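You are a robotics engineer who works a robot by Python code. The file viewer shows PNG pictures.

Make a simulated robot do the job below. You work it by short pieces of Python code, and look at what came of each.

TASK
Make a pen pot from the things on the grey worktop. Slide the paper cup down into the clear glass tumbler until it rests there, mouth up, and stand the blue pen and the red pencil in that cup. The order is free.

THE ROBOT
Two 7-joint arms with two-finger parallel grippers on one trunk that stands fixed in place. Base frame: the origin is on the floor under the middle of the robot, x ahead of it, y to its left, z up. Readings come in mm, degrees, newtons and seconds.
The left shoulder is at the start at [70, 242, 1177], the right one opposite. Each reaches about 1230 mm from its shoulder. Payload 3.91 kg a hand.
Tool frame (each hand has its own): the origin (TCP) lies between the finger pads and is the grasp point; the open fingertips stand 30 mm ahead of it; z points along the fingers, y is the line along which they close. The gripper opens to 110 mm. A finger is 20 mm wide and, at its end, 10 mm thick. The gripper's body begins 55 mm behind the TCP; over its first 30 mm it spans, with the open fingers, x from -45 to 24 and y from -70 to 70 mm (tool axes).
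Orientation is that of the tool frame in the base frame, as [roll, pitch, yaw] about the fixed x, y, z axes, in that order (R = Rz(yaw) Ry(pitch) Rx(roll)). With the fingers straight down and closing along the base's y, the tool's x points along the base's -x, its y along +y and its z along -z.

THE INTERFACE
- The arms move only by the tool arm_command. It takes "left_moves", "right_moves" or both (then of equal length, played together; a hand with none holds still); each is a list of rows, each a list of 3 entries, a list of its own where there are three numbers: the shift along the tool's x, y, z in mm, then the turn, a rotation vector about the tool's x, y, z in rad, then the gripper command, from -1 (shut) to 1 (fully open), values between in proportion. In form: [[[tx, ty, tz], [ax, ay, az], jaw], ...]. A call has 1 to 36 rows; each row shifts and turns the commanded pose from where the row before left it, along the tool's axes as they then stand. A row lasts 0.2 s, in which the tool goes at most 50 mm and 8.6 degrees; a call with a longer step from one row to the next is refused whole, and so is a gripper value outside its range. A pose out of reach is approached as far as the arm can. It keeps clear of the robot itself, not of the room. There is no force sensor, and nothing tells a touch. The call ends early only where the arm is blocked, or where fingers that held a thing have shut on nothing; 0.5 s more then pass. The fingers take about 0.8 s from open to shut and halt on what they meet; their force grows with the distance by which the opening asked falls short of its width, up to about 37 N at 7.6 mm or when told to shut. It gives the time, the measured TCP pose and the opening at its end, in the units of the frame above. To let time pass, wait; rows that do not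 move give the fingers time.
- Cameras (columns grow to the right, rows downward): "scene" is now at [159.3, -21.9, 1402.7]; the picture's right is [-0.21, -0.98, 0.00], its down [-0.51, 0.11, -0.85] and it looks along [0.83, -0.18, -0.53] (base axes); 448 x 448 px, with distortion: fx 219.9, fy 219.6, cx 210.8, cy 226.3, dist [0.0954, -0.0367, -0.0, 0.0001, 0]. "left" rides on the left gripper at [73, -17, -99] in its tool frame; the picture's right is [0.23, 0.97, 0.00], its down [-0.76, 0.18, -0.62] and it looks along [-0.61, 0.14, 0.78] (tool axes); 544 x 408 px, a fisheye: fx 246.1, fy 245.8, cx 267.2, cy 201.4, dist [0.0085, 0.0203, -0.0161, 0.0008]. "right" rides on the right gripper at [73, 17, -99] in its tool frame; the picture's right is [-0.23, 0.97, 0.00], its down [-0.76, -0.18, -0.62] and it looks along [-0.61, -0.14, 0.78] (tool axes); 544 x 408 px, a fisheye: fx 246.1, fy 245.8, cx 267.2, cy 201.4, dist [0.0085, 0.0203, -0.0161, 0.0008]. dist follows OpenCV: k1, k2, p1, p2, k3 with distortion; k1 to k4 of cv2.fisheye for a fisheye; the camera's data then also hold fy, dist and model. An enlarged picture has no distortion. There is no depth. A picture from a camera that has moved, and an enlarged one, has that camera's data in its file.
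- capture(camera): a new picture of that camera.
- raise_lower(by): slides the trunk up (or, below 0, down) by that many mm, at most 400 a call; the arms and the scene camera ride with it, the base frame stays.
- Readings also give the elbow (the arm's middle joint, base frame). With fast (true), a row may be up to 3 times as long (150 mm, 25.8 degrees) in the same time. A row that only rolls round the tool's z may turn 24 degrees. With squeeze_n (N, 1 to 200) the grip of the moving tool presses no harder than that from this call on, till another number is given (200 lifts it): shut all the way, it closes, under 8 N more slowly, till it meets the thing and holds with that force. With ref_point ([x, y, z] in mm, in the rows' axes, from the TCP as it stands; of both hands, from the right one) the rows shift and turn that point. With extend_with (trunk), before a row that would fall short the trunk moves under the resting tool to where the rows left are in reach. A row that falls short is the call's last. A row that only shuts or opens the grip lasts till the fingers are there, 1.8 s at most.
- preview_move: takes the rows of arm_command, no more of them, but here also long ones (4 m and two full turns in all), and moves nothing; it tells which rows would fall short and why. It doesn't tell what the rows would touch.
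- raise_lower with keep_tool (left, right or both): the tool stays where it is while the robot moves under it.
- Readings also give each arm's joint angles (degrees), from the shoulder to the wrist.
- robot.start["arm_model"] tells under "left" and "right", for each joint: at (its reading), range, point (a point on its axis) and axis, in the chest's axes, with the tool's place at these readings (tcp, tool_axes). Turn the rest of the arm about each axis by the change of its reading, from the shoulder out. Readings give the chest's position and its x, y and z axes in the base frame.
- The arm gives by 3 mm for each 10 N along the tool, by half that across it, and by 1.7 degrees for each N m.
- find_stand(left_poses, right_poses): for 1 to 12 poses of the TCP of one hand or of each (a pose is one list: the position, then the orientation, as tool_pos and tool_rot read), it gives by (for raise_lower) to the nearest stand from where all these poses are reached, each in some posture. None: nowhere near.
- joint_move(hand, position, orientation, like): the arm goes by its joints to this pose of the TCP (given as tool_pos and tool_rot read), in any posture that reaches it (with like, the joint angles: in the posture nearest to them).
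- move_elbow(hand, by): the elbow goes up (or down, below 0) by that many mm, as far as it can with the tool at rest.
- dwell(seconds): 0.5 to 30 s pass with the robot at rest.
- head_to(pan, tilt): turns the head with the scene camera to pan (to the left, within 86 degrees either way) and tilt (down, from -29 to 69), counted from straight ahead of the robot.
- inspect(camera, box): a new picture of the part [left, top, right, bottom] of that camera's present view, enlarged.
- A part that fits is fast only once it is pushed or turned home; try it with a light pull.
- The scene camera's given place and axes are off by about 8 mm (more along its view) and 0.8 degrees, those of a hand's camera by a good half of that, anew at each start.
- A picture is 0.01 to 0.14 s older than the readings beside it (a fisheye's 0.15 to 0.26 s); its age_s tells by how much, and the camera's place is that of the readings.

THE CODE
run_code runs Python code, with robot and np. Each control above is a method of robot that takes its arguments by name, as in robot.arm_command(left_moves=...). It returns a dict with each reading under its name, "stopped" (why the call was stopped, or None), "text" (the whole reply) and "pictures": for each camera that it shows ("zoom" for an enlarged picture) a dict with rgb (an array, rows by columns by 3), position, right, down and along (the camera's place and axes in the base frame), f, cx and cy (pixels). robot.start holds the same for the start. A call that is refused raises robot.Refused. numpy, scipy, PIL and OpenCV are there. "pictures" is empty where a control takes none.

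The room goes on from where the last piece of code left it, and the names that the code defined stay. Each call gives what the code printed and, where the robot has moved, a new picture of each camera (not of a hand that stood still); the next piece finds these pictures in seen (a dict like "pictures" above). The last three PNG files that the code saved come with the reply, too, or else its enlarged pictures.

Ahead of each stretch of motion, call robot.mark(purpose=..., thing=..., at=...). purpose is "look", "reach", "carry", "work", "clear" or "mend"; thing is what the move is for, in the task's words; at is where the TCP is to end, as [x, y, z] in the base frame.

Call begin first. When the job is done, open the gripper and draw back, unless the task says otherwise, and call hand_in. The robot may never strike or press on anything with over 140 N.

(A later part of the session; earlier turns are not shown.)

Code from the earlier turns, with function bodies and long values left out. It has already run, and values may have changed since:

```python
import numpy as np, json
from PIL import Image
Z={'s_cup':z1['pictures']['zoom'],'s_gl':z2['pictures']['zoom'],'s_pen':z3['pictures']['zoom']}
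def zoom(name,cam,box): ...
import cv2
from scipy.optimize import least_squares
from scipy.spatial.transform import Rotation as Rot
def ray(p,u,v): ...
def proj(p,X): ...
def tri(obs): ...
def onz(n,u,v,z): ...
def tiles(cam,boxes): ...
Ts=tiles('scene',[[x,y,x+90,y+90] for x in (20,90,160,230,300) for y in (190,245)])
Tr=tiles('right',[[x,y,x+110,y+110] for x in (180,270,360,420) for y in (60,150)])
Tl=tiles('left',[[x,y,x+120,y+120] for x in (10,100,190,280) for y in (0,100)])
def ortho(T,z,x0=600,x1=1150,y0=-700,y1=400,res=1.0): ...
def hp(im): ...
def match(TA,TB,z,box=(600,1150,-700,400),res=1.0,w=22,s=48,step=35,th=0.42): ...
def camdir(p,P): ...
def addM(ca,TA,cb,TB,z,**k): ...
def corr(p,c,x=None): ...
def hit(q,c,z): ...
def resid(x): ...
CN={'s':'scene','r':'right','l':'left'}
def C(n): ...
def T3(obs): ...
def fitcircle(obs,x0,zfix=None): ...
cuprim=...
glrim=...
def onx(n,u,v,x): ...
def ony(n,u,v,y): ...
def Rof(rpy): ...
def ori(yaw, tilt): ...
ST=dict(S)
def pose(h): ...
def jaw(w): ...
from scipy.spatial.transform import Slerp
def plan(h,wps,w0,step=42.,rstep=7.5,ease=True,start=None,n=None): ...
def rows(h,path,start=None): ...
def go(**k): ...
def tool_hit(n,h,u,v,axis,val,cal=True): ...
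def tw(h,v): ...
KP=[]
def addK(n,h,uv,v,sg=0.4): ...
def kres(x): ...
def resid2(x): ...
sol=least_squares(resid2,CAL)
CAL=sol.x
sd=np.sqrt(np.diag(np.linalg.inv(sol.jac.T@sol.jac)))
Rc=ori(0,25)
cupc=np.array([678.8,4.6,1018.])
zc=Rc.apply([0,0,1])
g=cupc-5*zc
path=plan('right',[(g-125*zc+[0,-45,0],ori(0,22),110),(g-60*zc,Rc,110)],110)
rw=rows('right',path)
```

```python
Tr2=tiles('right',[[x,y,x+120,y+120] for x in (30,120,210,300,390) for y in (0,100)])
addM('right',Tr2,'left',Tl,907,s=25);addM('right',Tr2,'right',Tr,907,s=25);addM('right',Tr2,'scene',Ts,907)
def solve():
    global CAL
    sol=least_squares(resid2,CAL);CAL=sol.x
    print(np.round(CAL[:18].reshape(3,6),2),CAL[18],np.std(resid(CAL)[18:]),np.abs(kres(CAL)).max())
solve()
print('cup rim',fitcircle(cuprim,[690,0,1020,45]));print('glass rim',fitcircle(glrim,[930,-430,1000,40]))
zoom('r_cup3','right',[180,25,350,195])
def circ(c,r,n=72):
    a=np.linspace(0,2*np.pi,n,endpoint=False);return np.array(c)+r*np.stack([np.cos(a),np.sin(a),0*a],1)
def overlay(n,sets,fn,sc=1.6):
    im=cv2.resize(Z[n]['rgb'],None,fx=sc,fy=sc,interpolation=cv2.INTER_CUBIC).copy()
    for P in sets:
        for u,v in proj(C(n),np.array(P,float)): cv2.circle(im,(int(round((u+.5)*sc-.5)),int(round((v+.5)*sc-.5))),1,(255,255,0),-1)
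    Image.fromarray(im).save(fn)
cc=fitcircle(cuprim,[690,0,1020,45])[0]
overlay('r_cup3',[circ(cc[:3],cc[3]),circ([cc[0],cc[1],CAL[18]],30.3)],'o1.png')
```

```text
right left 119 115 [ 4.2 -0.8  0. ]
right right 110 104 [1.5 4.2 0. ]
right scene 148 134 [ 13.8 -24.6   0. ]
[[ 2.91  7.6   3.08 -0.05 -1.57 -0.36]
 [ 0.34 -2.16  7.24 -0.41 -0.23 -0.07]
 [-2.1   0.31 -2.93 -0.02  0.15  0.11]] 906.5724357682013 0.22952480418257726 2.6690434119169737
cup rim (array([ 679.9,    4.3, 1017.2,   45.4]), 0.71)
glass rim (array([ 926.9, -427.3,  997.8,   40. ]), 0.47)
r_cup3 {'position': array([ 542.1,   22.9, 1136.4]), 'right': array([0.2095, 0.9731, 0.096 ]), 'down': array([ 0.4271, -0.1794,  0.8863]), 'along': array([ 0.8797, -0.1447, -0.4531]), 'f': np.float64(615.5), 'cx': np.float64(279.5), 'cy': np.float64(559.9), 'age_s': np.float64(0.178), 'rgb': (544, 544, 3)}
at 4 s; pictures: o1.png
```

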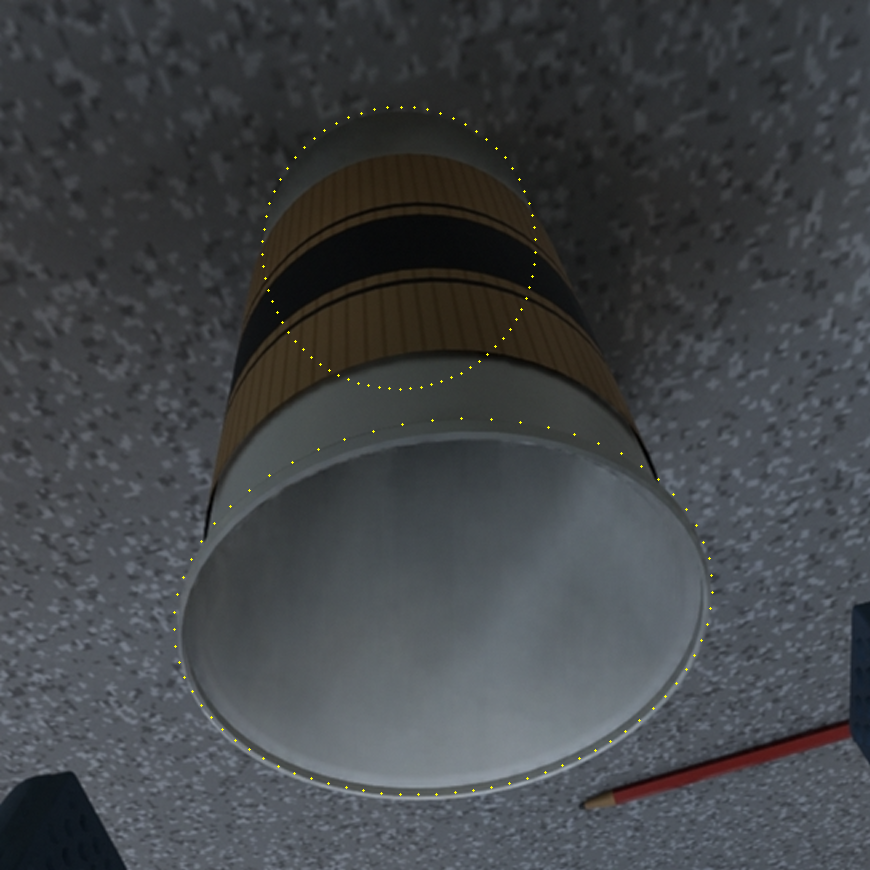

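```python
g=np.array([680.,4.5,1018])-5*zc
path=plan('right',[(g,Rc,110)],110,step=30)
path.append((g,Rc,0))
r=go(right_moves=rows('right',path),squeeze_n=4)
print(g)
zoom('s_cup4','scene',[125,205,215,295]);zoom('l_cup4','left',[60,0,240,110]);
```

```text
t: 9.9
left_tool_pos: [760.0, 208.8, 1274.1]
left_tool_rot: [-180.0, -0.1, -179.9]
left_width: 110.1
left_joint angles: [98.3, 41.7, -68.5, 98.1, -79.7, 115.5, -120.1]
left_elbow: [490.8, 576.7, 1250.7]
right_tool_pos: [677.5, 5.1, 1024.2]
right_tool_rot: [-179.9, 25.0, -179.9]
right_width: 27.9
right_joint angles: [96.8, 31.5, -94.2, 121.7, 68.9, -86.8, 91.4]
right_elbow: [545.9, -491.7, 1231.0]
right joints allow a turn about the tool's z of: [100.0, -270.0]
trunk travel left (down, up): [-622.0, 318.0]
chest position: [11.9, 0.7, 1176.4]
chest axes: [[0.9999, 0.0, -0.0103], [0.0, 1.0, -0.0011], [0.0103, 0.0011, 0.9999]]
head pan, tilt: [-11.9, 31.2]
[ 677.88690869    4.5        1022.53153894]
s_cup4 {'position': array([ 161.3,  -18.6, 1402.1]), 'right': array([-0.2059, -0.9786,  0.0033]), 'down': array([-0.5152,  0.1055, -0.8506]), 'along': array([ 0.832 , -0.1768, -0.5259]), 'f': np.float64(1101.1), 'cx': np.float64(425.2), 'cy': np.float64(106.7), 'age_s': np.float64(0.095), 'rgb': (448, 448, 3)}
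l_cup4 {'position': array([ 686.4,  192.1, 1372.5]), 'right': array([-2.266e-01,  9.740e-01,  7.000e-04]), 'down': array([0.7626, 0.177 , 0.6222]), 'along': array([ 0.6058,  0.1415, -0.7829]), 'f': np.float64(268.2), 'cx': np.float64(575.0), 'cy': np.float64(575.0), 'age_s': np.float64(0.197), 'rgb': (544, 544, 3)}
at 10 s; pictures: scene, right, 065_zoom.png, 066_zoom.png
```

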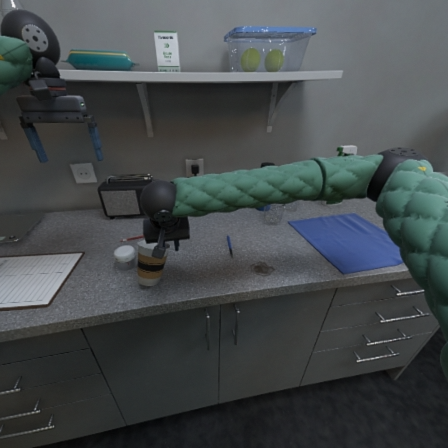

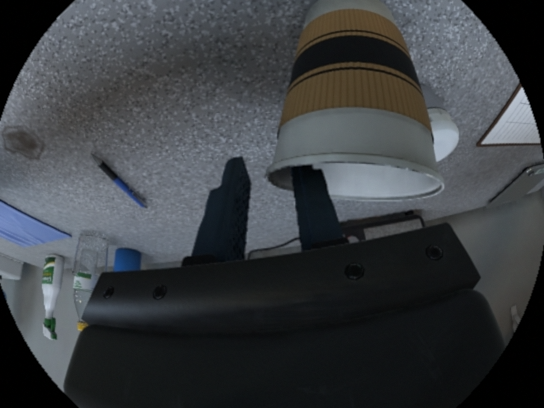

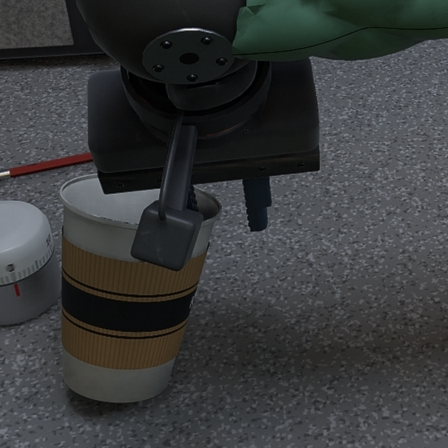

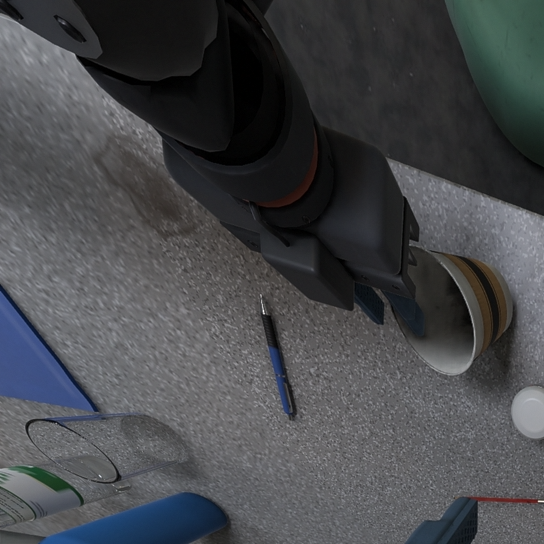

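```python
r=robot.capture(camera='right');print(r['text'],r.keys());Image.fromarray(r['pictures']['right']['rgb']).resize((1088,816)).save('a.png')
zoom('s_cup5','scene',[115,220,195,300]);zoom('l_cup5','left',[150,0,265,95]);
Image.fromarray(Z['s_cup5']['rgb']).resize((896,896),Image.BICUBIC).save('b.png');Image.fromarray(Z['l_cup5']['rgb']).resize((1088,1088),Image.BICUBIC).save('c.png')
print([(np.round(p,1),w) for p,R,w in path])
```

```text
taken dict_keys(['stopped', 'text', 'taken', 'pictures'])
s_cup5 {'position': array([ 161.2,  -18.8, 1402.1]), 'right': array([-0.2058, -0.9786,  0.0031]), 'down': array([-0.5152,  0.1056, -0.8505]), 'along': array([ 0.832 , -0.1767, -0.5259]), 'f': np.float64(1241.8), 'cx': np.float64(534.1), 'cy': np.float64(35.4), 'age_s': np.float64(0.103), 'rgb': (448, 448, 3)}
l_cup5 {'position': array([ 686.5,  192. , 1372.5]), 'right': array([-2.265e-01,  9.740e-01,  8.000e-04]), 'down': array([0.7627, 0.1769, 0.6221]), 'along': array([ 0.6057,  0.1416, -0.7829]), 'f': np.float64(764.0), 'cx': np.float64(535.9), 'cy': np.float64(896.2), 'age_s': np.float64(0.199), 'rgb': (544, 544, 3)}
[(array([ 655.3,    5.2, 1067.2]), 110.0), (array([ 665.7,    4.9, 1046.7]), 110.0), (array([ 673.7,    4.6, 1030.7]), 110.0), (array([ 677.9,    4.5, 1022.5]), 110.0), (array([ 677.9,    4.5, 1022.5]), 0)]
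at 11 s; pictures: a.png, b.png, c.png
```

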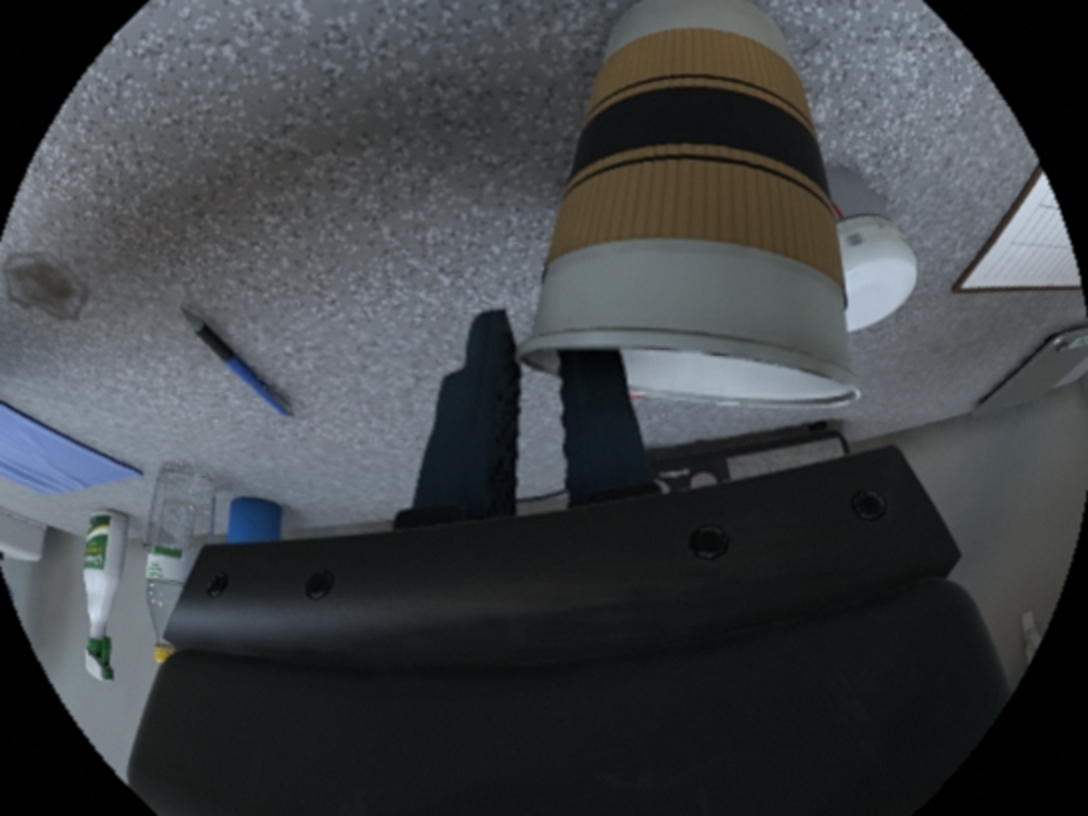

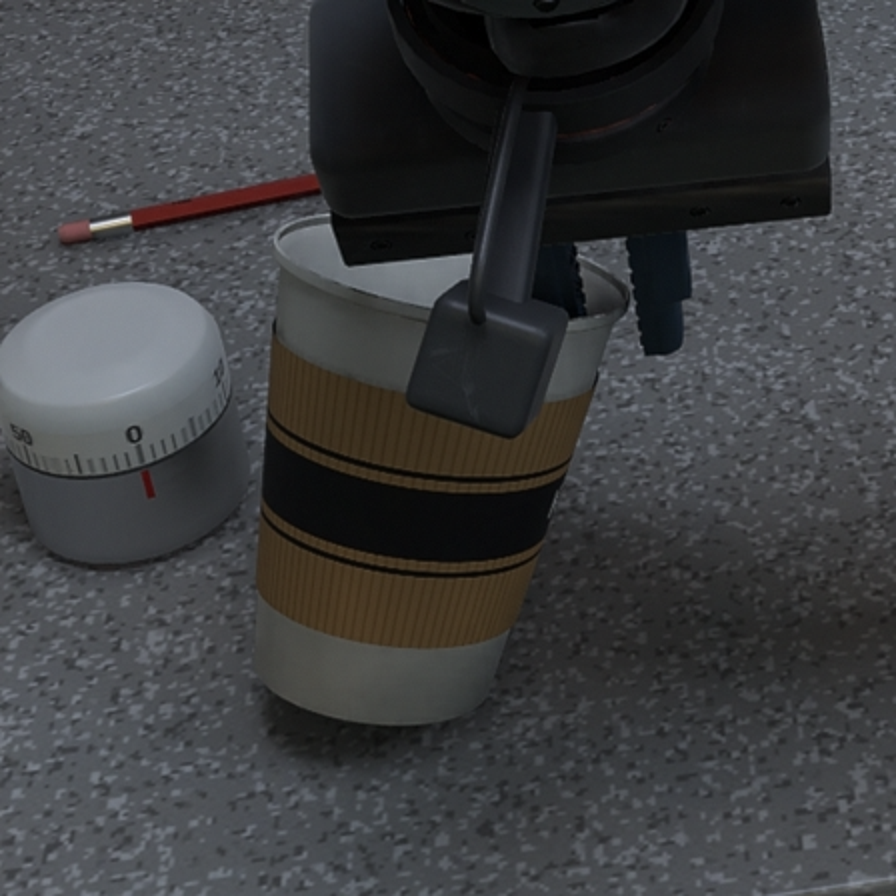

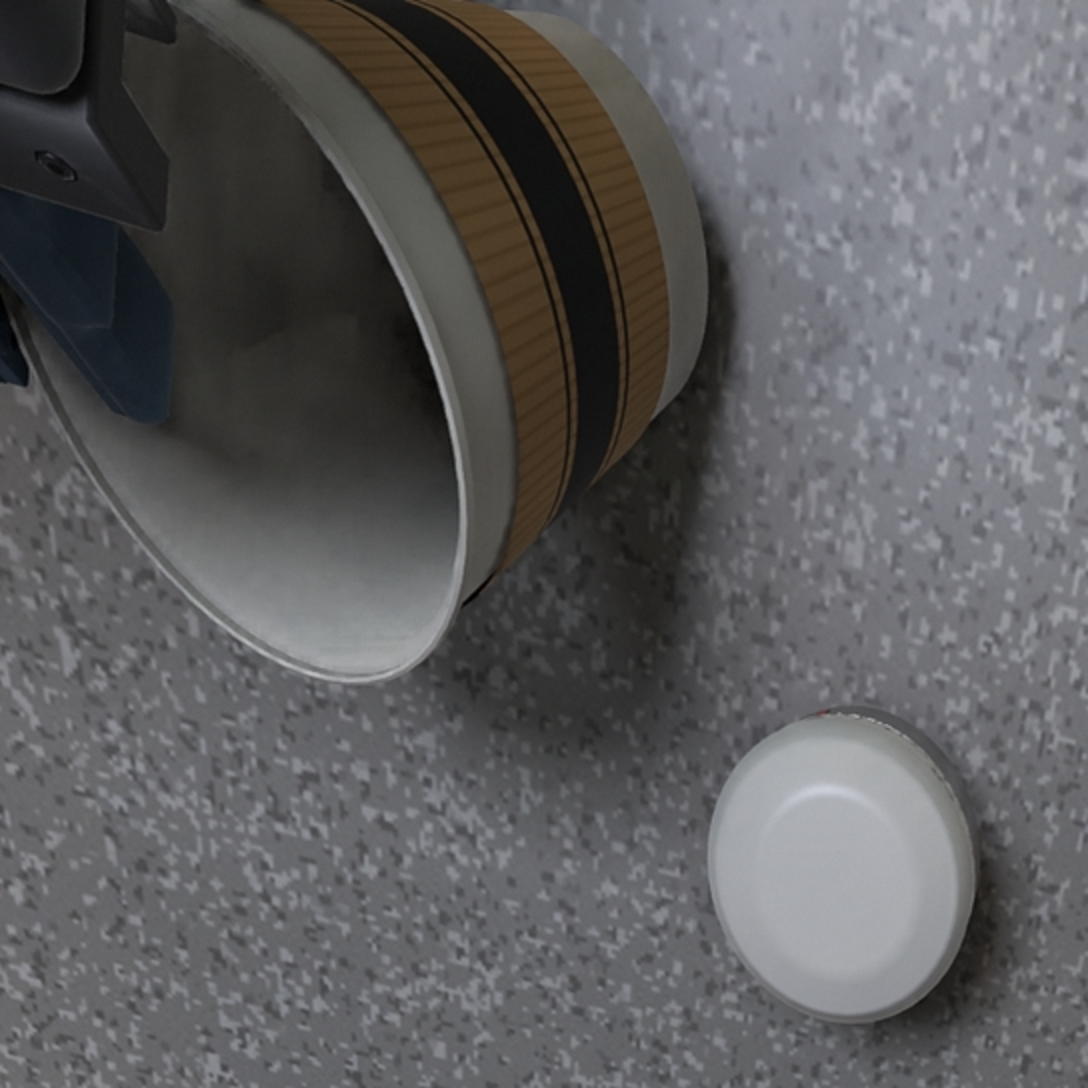

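```python
r=robot.dwell(seconds=1.0);print(r['text']);ST.update({a:b for a,b in r.items() if a!='pictures'})
r=robot.capture(camera='right');Z['r6']=r['pictures']['right'];Image.fromarray(r['pictures']['right']['rgb']).resize((1088,816)).save('a.png')
zoom('s_cup6','scene',[115,220,195,300]);zoom('l_cup6','left',[120,0,250,95]);
Image.fromarray(Z['s_cup6']['rgb']).resize((896,896),Image.BICUBIC).save('b.png');Image.fromarray(Z['l_cup6']['rgb']).resize((1088,1088),Image.BICUBIC).save('c.png')
```

```text
t: 12.1
left_tool_pos: [760.0, 208.8, 1274.1]
left_tool_rot: [-180.0, -0.1, -179.9]
left_width: 110.1
left_joint angles: [98.3, 41.7, -68.5, 98.1, -79.7, 115.5, -120.1]
left_elbow: [491.3, 575.8, 1249.8]
right_tool_pos: [678.0, 4.9, 1024.5]
right_tool_rot: [179.9, 24.8, -179.9]
right_width: 10.5
right_joint angles: [96.7, 31.6, -94.0, 121.6, 69.2, -86.6, 91.1]
right_elbow: [546.1, -492.0, 1228.7]
trunk travel left (down, up): [-622.0, 318.0]
chest position: [11.8, 0.7, 1176.4]
chest axes: [[0.9999, 0.0, -0.0102], [0.0, 1.0, -0.0011], [0.0102, 0.0011, 0.9999]]
head pan, tilt: [-11.9, 31.2]
s_cup6 {'position': array([ 161.1,  -18.8, 1402.1]), 'right': array([-0.2059, -0.9786,  0.0032]), 'down': array([-0.5151,  0.1056, -0.8506]), 'along': array([ 0.832 , -0.1768, -0.5258]), 'f': np.float64(1241.8), 'cx': np.float64(534.1), 'cy': np.float64(35.4), 'age_s': np.float64(0.098), 'rgb': (448, 448, 3)}
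l_cup6 {'position': array([ 686.5,  192.1, 1372.5]), 'right': array([-2.265e-01,  9.740e-01,  7.000e-04]), 'down': array([0.7627, 0.177 , 0.6221]), 'along': array([ 0.6057,  0.1415, -0.7829]), 'f': np.float64(643.2), 'cx': np.float64(591.7), 'cy': np.float64(825.5), 'age_s': np.float64(0.194), 'rgb': (544, 544, 3)}
at 12 s; pictures: scene, right, a.png, b.png, c.png
```

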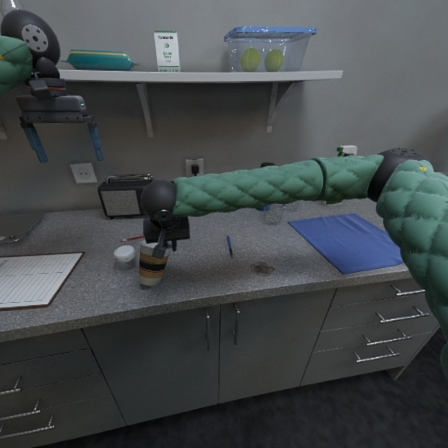

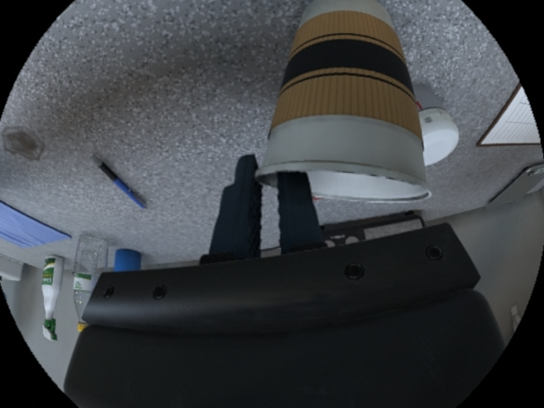

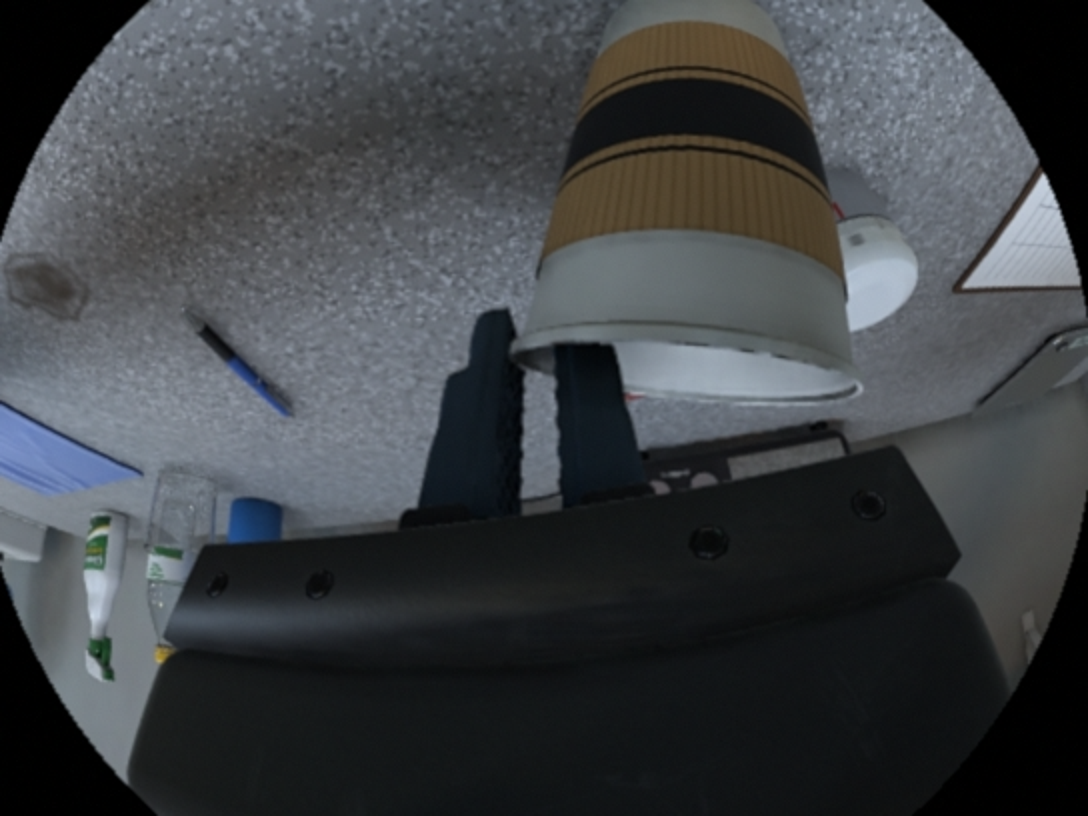

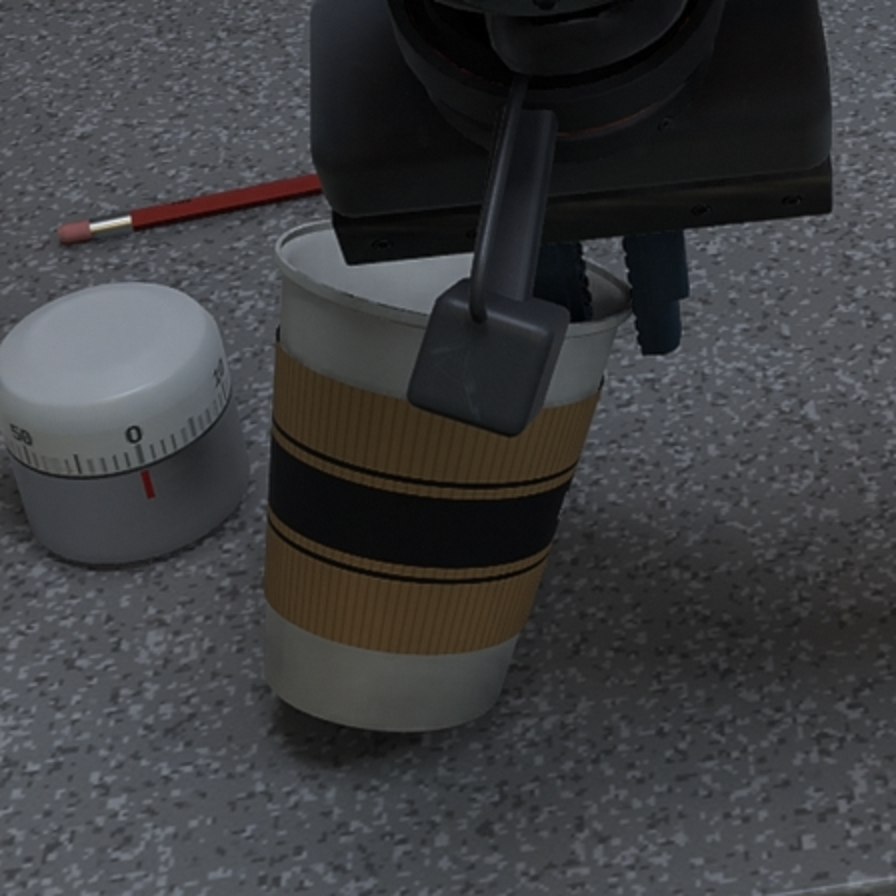

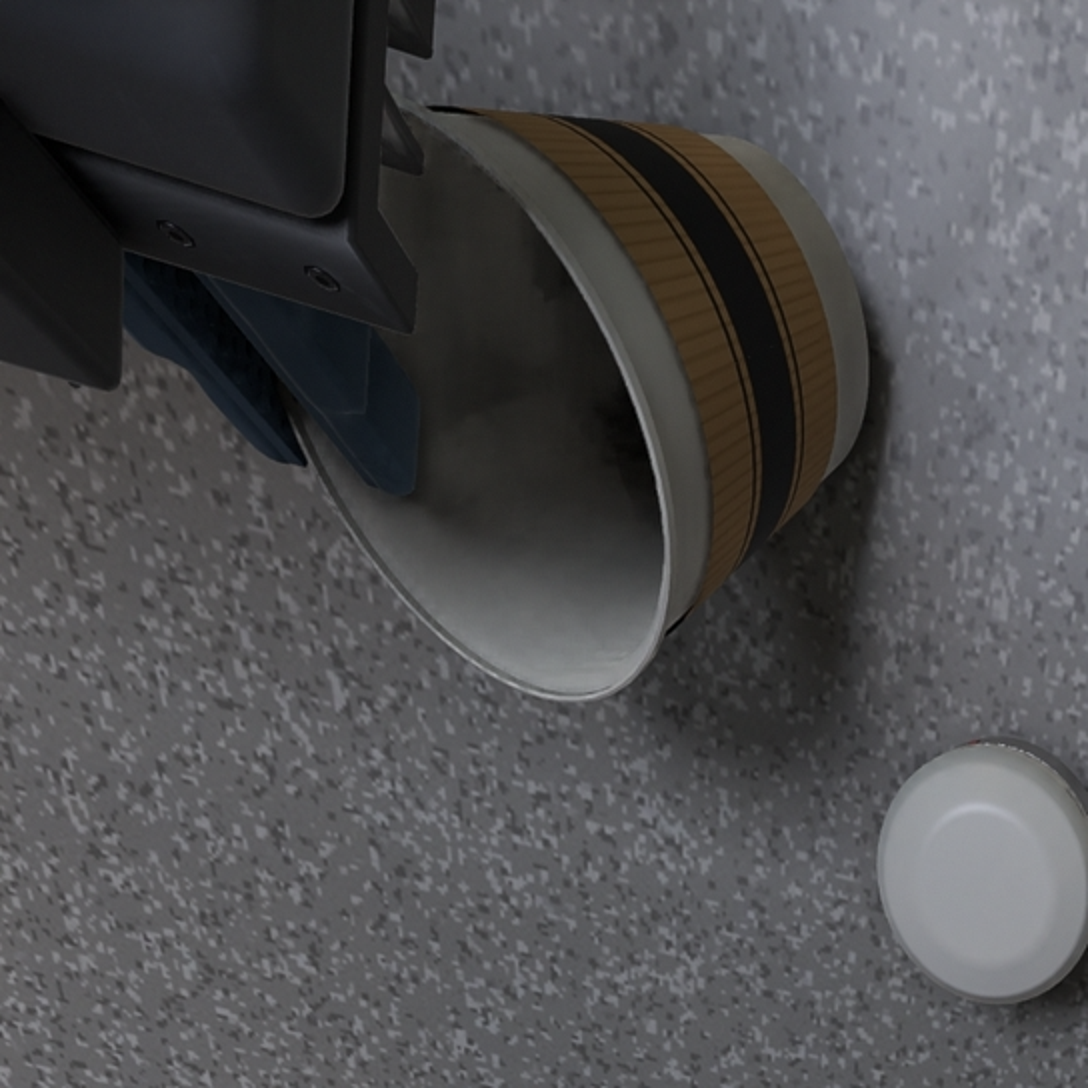

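```python
def axis_of(x):
    a=np.array([np.tan(np.radians(x[3])),np.tan(np.radians(x[4])),1.]);return a/np.linalg.norm(a)
def ring(x,depth,r,n=360):
    a=axis_of(x);e1=np.cross([0,1,0],a);e1/=np.linalg.norm(e1);e2=np.cross(a,e1);t=np.linspace(0,2*np.pi,n,endpoint=False)
    return x[:3]-depth*a+r*(np.outer(np.cos(t),e1)+np.outer(np.sin(t),e2))
def fitcup(obs,x0):
    def f(x):
        r=[]
        for n,depth,rad,pts in obs:
            q=C(n);P=ring(x,depth,rad);uv=proj(q,P).astype(np.float32)
            sc=np.mean((P-q['position'])@q['along'])/q['f']
            for u,v in pts:
                d=uv-np.array([u,v]);i=np.argmin((d**2).sum(1));uv64=proj(q,P[[i-1,i,(i+1)%len(P)]])
                t=uv64[2]-uv64[0];t/=np.linalg.norm(t);e=np.array([u,v])-uv64[1];r.append((t[0]*e[1]-t[1]*e[0])*sc)
        return np.array(r)
    s=least_squares(f,np.array(x0,float));return s.x,np.round(s.fun,1)
h2=lambda L:[(u/2-.25,v/2-.25) for u,v in L]
obs=[('l_cup6',0.7,45.5,h2([(575,701),(670,560),(648,440),(548,228),(400,585),(320,480),(480,665),(655,660)])),
('s_cup6',0.7,45.5,h2([(274,250),(315,221),(632,305),(610,272)])),
('r6',0.7,45.5,h2([(511,352),(863,388),(760,406)])),
('s_cup6',110.7,30,h2([(395,733),(300,712),(470,720)])),
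('l_cup6',110.7,30,h2([(869,360),(845,245),(780,158),(850,455)]))]
xc,e=fitcup(obs,[655,45,1025,0,-10]);print(np.round(xc,1),e)
B=ring(xc,110.7,30);print('base centre',B.mean(0),'lowest',B[B[:,2].argmin()])
overlay('l_cup6',[ring(xc,.7,45.5,72),ring(xc,110.7,30,72)],'a.png');overlay('s_cup6',[ring(xc,.7,45.5,72),ring(xc,110.7,30,72)],'b.png');overlay('r6',[ring(xc,.7,45.5,72),ring(xc,110.7,30,72)],'c.png')
a=axis_of(xc)
for sy in (1,-1):
  for sx in (10,-10):
    for z in (30,15,0):
        P=tw('right',[sx,sy*5.25,z])-xc[:3];d=-P@a;print(sy,sx,z,'depth %.1f rad %.1f wall %.1f'%(d,np.linalg.norm(P+d*a),43.5-13.5*d/111))
```

```text
[ 688.4   42.6 1019.5   21.   -18.8] [-0.3  0.3 -0.2  0.5 -1.4  0.  -0.5  1.4 -1.3  0.6  0.   1.9 -0.1 -0.4
  0.9  0.5 -0.2  0.9 -0.3  0.5 -0.   0.5]
base centre [650.65824177  76.15038634 920.96316985] lowest [670.72921222  58.55023695 907.27409074]
1 10 30 depth 16.0 rad 39.2 wall 41.6
1 10 15 depth 6.0 rad 36.8 wall 42.8
1 10 0 depth -3.9 rad 37.7 wall 44.0
1 -10 30 depth 2.4 rad 38.6 wall 43.2
1 -10 15 depth -7.6 rad 32.2 wall 44.4
1 -10 0 depth -17.6 rad 28.8 wall 45.6
-1 10 30 depth 12.8 rad 49.2 wall 41.9
-1 10 15 depth 2.9 rad 46.6 wall 43.2
-1 10 0 depth -7.1 rad 46.6 wall 44.4
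-1 -10 30 depth -0.8 rad 47.8 wall 43.6
-1 -10 15 depth -10.8 rad 42.0 wall 44.8
-1 -10 0 depth -20.8 rad 38.7 wall 46.0
at 12 s; pictures: a.png, b.png, c.png
```

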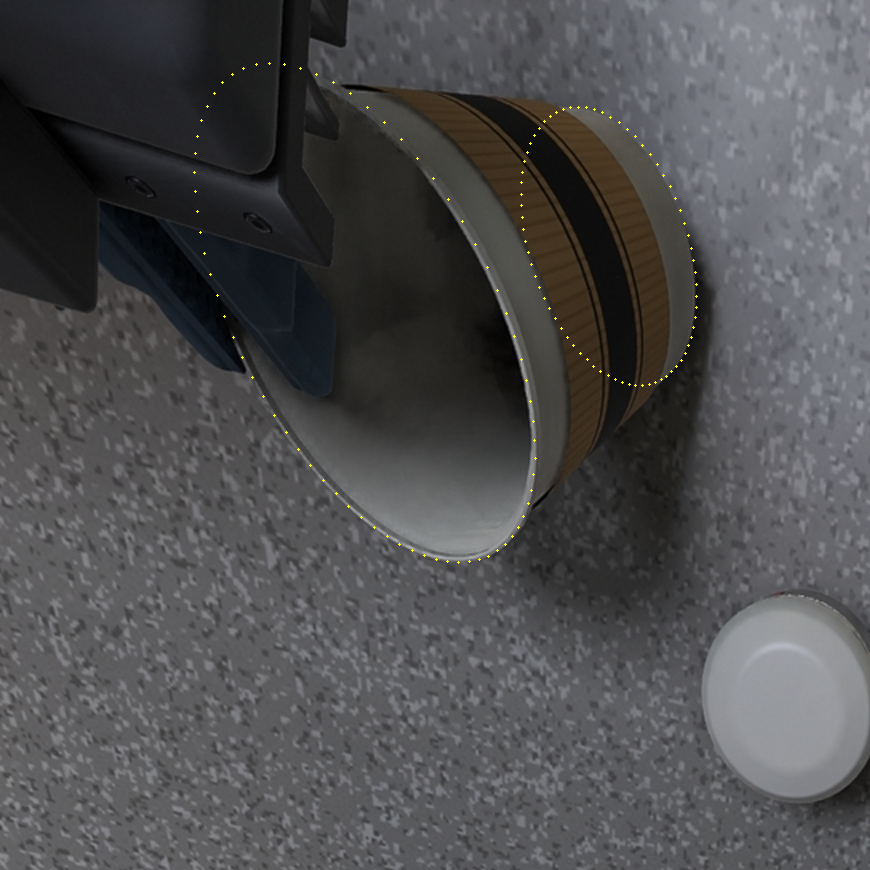

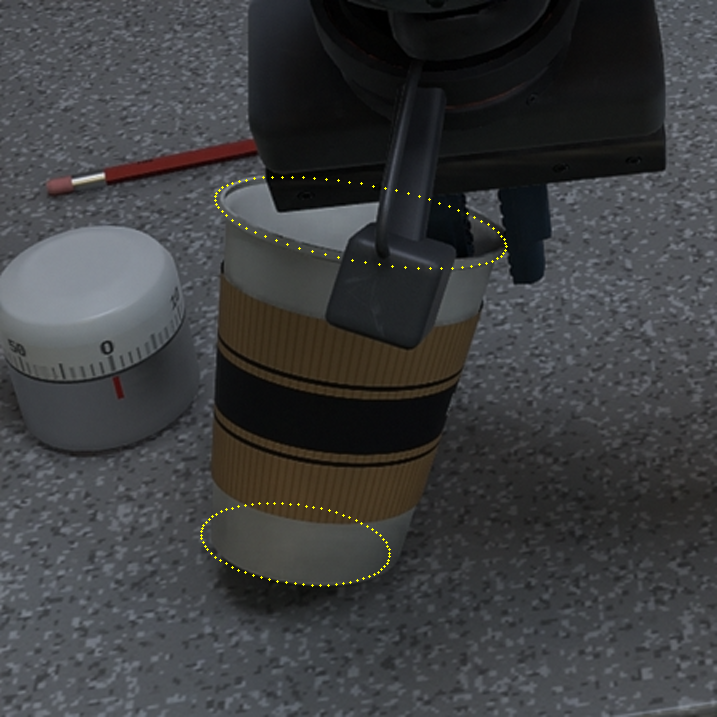

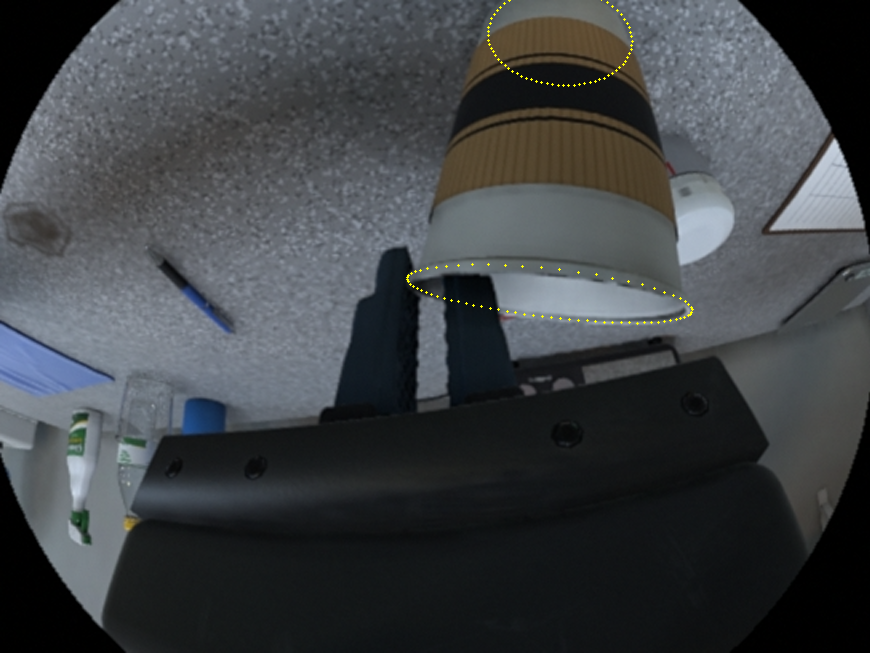

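```python
p,R=pose('right');pt=np.array([5.,0,22]);Pp=p+R.apply(pt)
piv=B[B[:,2].argmin()];a=axis_of(xc);ax=np.cross(a,[0,0,1]);ang=np.arcsin(np.linalg.norm(ax));ax/=np.linalg.norm(ax)
Q=Rot.from_rotvec(ax*ang);cu=piv+Q.apply(xc[:3]-piv);Pu=piv+Q.apply(Pp-piv)
print('angle',np.degrees(ang),'upright rim',cu,'pinch',Pp,'->',Pu)
nin=cu-Pu;nin[2]=0;nin/=np.linalg.norm(nin);print('inward',nin)
nw=nin*np.cos(np.radians(7))+np.array([0,0,1])*np.sin(np.radians(7))
Rr=Q*R;yr=Rr.apply([0,1,0]);v=np.cross(yr,nw);Re=Rot.from_rotvec(v/np.linalg.norm(v)*np.arcsin(np.linalg.norm(v)))*Rr
print(Rr.as_matrix().round(2),'\n',Re.as_matrix().round(2),np.degrees((R.inv()*Re).as_rotvec()))
sl=Slerp([0,1],Rot.concatenate([R,Re]));path=[]
for s in (.1,.27,.46,.65,.82,.94,1):
    Ri=sl(s);path.append((piv+Rot.from_rotvec(ax*ang*s).apply(Pp-piv)-Ri.apply(pt),Ri,0))
print([np.round(q[0]) for q in path]);print(robot.preview_move(right_moves=rows('right',path))['text'])
```

```text
angle 27.149349071514216 upright rim [ 648.18837136   78.34696632 1017.97409074] pinch [ 682.68897021    4.94658109 1002.43166548] -> [ 646.57417005   37.06528931 1012.28019878]
inward [0.03907227 0.99923639 0.        ]
[[-0.71  0.05  0.7 ]
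 [-0.18  0.95 -0.25]
 [-0.68 -0.3  -0.67]] 
 [[-0.7   0.04  0.72]
 [ 0.11  0.99  0.06]
 [-0.71  0.12 -0.69]] [ -4.29656624 -20.94965241   5.959699  ]
[array([ 674.,    8., 1026.]), array([ 667.,   13., 1029.]), array([ 658.,   18., 1031.]), array([ 650.,   24., 1032.]), array([ 642.,   30., 1032.]), array([ 637.,   33., 1031.]), array([ 634.,   35., 1031.])]
every row is in reach
at 12 s; pictures: scene
```

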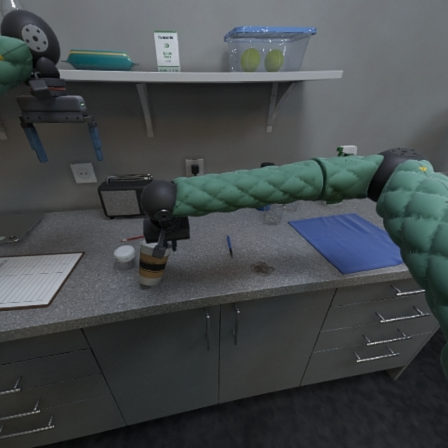

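```python
robot.mark(purpose='mend',thing='paper cup',at=path[-1][0].tolist())
r=go(right_moves=rows('right',path));print(path[-1][0])
def three(tag,sb,lb):
    Z['r'+tag]=robot.capture(camera='right')['pictures']['right'];Image.fromarray(Z['r'+tag]['rgb']).resize((1088,816),Image.BICUBIC).save('a.png')
    Z['s'+tag]=robot.inspect(camera='scene',box=sb)['pictures']['zoom'];Z['l'+tag]=robot.inspect(camera='left',box=lb)['pictures']['zoom']
    Image.fromarray(Z['s'+tag]['rgb']).resize((896,896),Image.BICUBIC).save('b.png');Image.fromarray(Z['l'+tag]['rgb']).resize((1088,1088),Image.BICUBIC).save('c.png')
three('7',[100,220,180,300],[130,0,260,95])
```

```text
t: 13.7
left_tool_pos: [760.0, 208.8, 1274.1]
left_tool_rot: [-180.0, -0.1, -179.9]
left_width: 110.1
left_joint angles: [98.2, 41.7, -68.5, 98.0, -79.7, 115.4, -120.1]
left_elbow: [491.3, 575.8, 1249.8]
right_tool_pos: [635.1, 34.7, 1029.9]
right_tool_rot: [169.9, 45.4, 170.4]
right_width: 6.3
right_joint angles: [96.1, 28.7, -97.0, 131.8, 45.0, -91.4, 110.2]
right_elbow: [558.4, -470.2, 1224.3]
right joints allow a turn about the tool's z of: [100.0, -330.0]
trunk travel left (down, up): [-622.0, 318.0]
chest position: [11.4, 1.7, 1175.8]
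chest axes: [[1.0, -0.0001, -0.0099], [0.0001, 1.0, -0.0013], [0.0099, 0.0013, 0.9999]]
head pan, tilt: [-11.9, 31.2]
[ 634.26299045   35.23446858 1031.09729081]
at 14 s; pictures: scene, right, a.png, b.png, c.png
```

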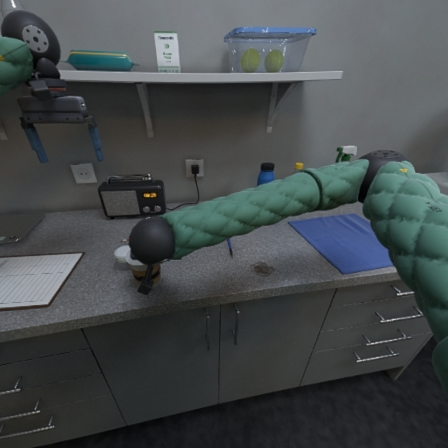

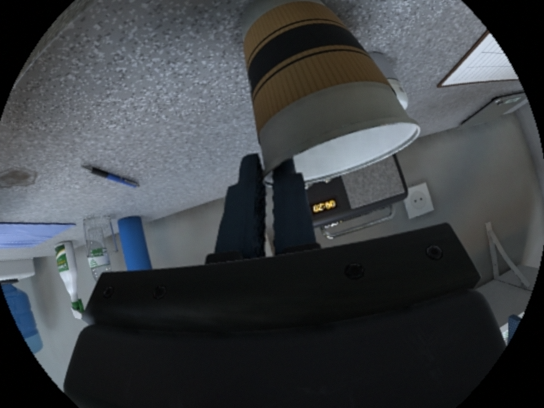

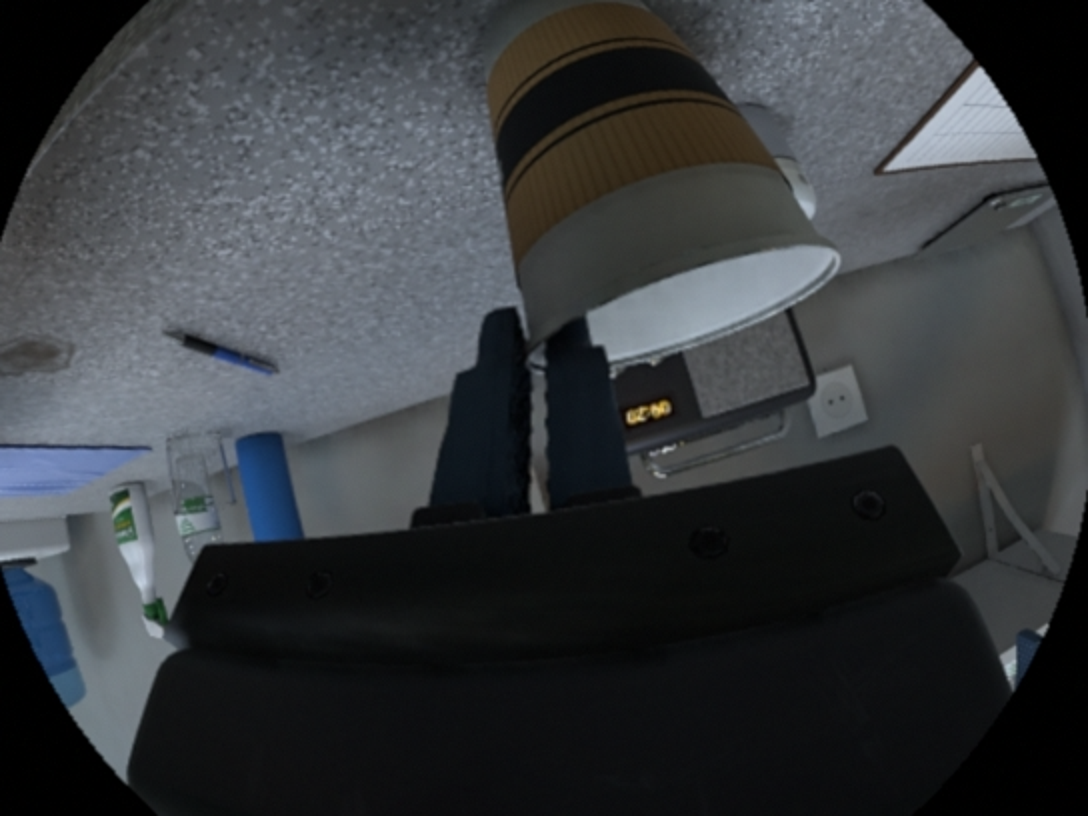

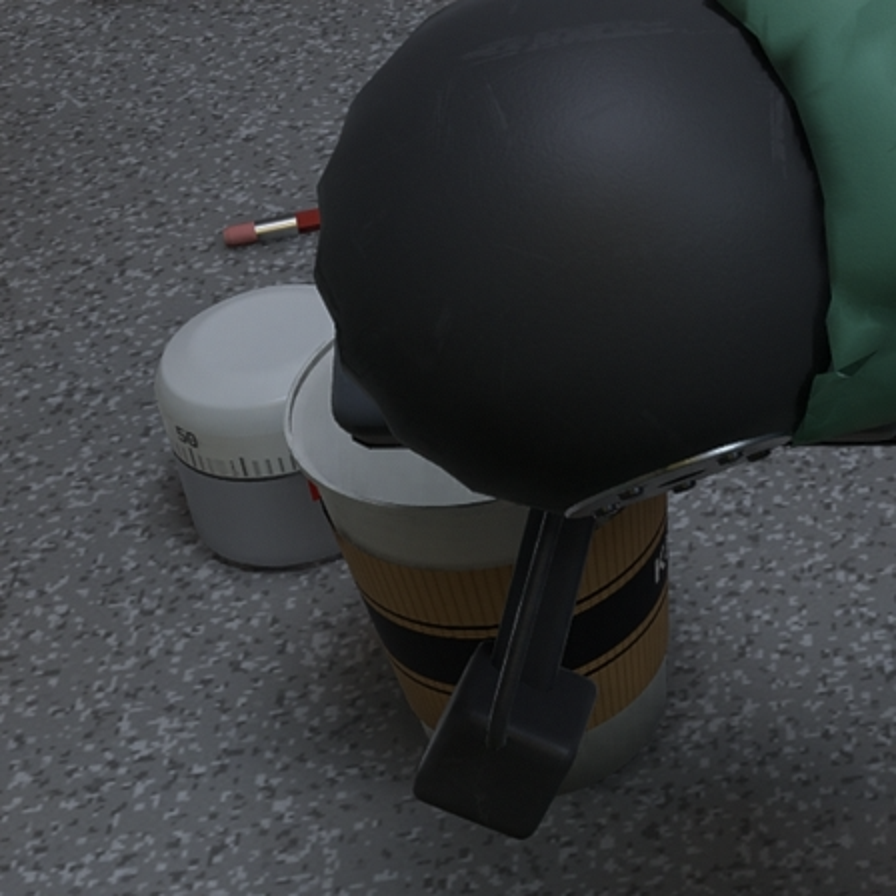

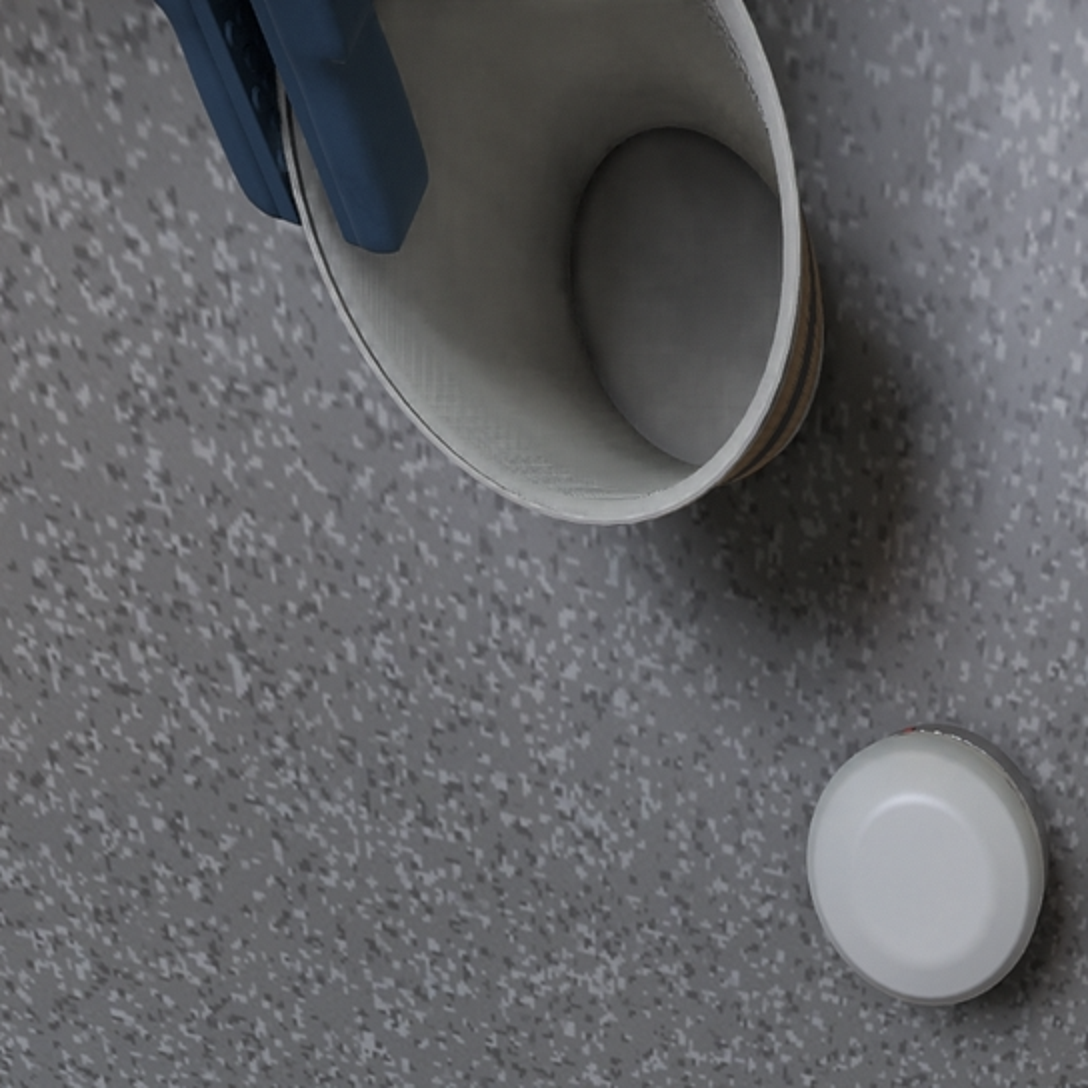

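```python
obs=[('l7',0.7,45.5,h2([(600,526),(802,230),(770,80),(755,440),(400,403),(320,275),(480,483),(285,150)])),
('s7',0.7,45.5,h2([(283,425),(310,360),(300,472)])),
('r7',0.7,45.5,h2([(841,259),(750,325),(680,351)])),
('s7',110.7,30,h2([(580,789),(630,764),(660,720)])),
('r7',110.7,30,h2([(490,28),(512,3)]))]
xc,e=fitcup(obs,[648,78,1018,0,0]);print(np.round(xc,1),e)
B=ring(xc,110.7,30);print('base centre',B.mean(0),'lowest',B[B[:,2].argmin()])
for n,f in (('l7','a.png'),('s7','b.png'),('r7','c.png')):overlay(n,[ring(xc,.7,45.5,72),ring(xc,110.7,30,72)],f)
def fingers_in_cup(xc):
  a=axis_of(xc)
  for sy in (1,-1):
    for sx in (10,-10):
      for z in (30,15,0):
        P=tw('right',[sx,sy*ST['right_width']/2,z])-xc[:3];d=-P@a;print(sy,sx,z,'depth %.1f rad %.1f wall %.1f'%(d,np.linalg.norm(P+d*a),43.5-13.5*d/111))
fingers_in_cup(xc)
```

```text
[ 6.5160e+02  7.5300e+01  1.0185e+03 -1.6000e+00 -1.0000e-01] [ 0.3  0.3 -1.   0.8 -1.  -0.5 -0.1 -0.9 -0.9 -0.9 -0.6  0.9  1.4  1.2
  1.3  2.1  1.  -1.7 -1.9]
base centre [654.58287369  75.4036876  907.83104819] lowest [624.61227405  74.35670338 907.01435898]
1 10 30 depth 16.0 rad 34.7 wall 41.6
1 10 15 depth 5.3 rad 37.6 wall 42.9
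1 10 0 depth -5.4 rad 43.0 wall 44.2
1 -10 30 depth 2.1 rad 38.9 wall 43.2
1 -10 15 depth -8.6 rad 37.8 wall 44.5
1 -10 0 depth -19.2 rad 39.6 wall 45.8
-1 10 30 depth 16.7 rad 40.9 wall 41.5
-1 10 15 depth 6.1 rad 43.6 wall 42.8
-1 10 0 depth -4.6 rad 48.5 wall 44.1
-1 -10 30 depth 2.9 rad 44.8 wall 43.2
-1 -10 15 depth -7.8 rad 44.0 wall 44.4
-1 -10 0 depth -18.5 rad 45.8 wall 45.7
at 14 s; pictures: a.png, b.png, c.png
```

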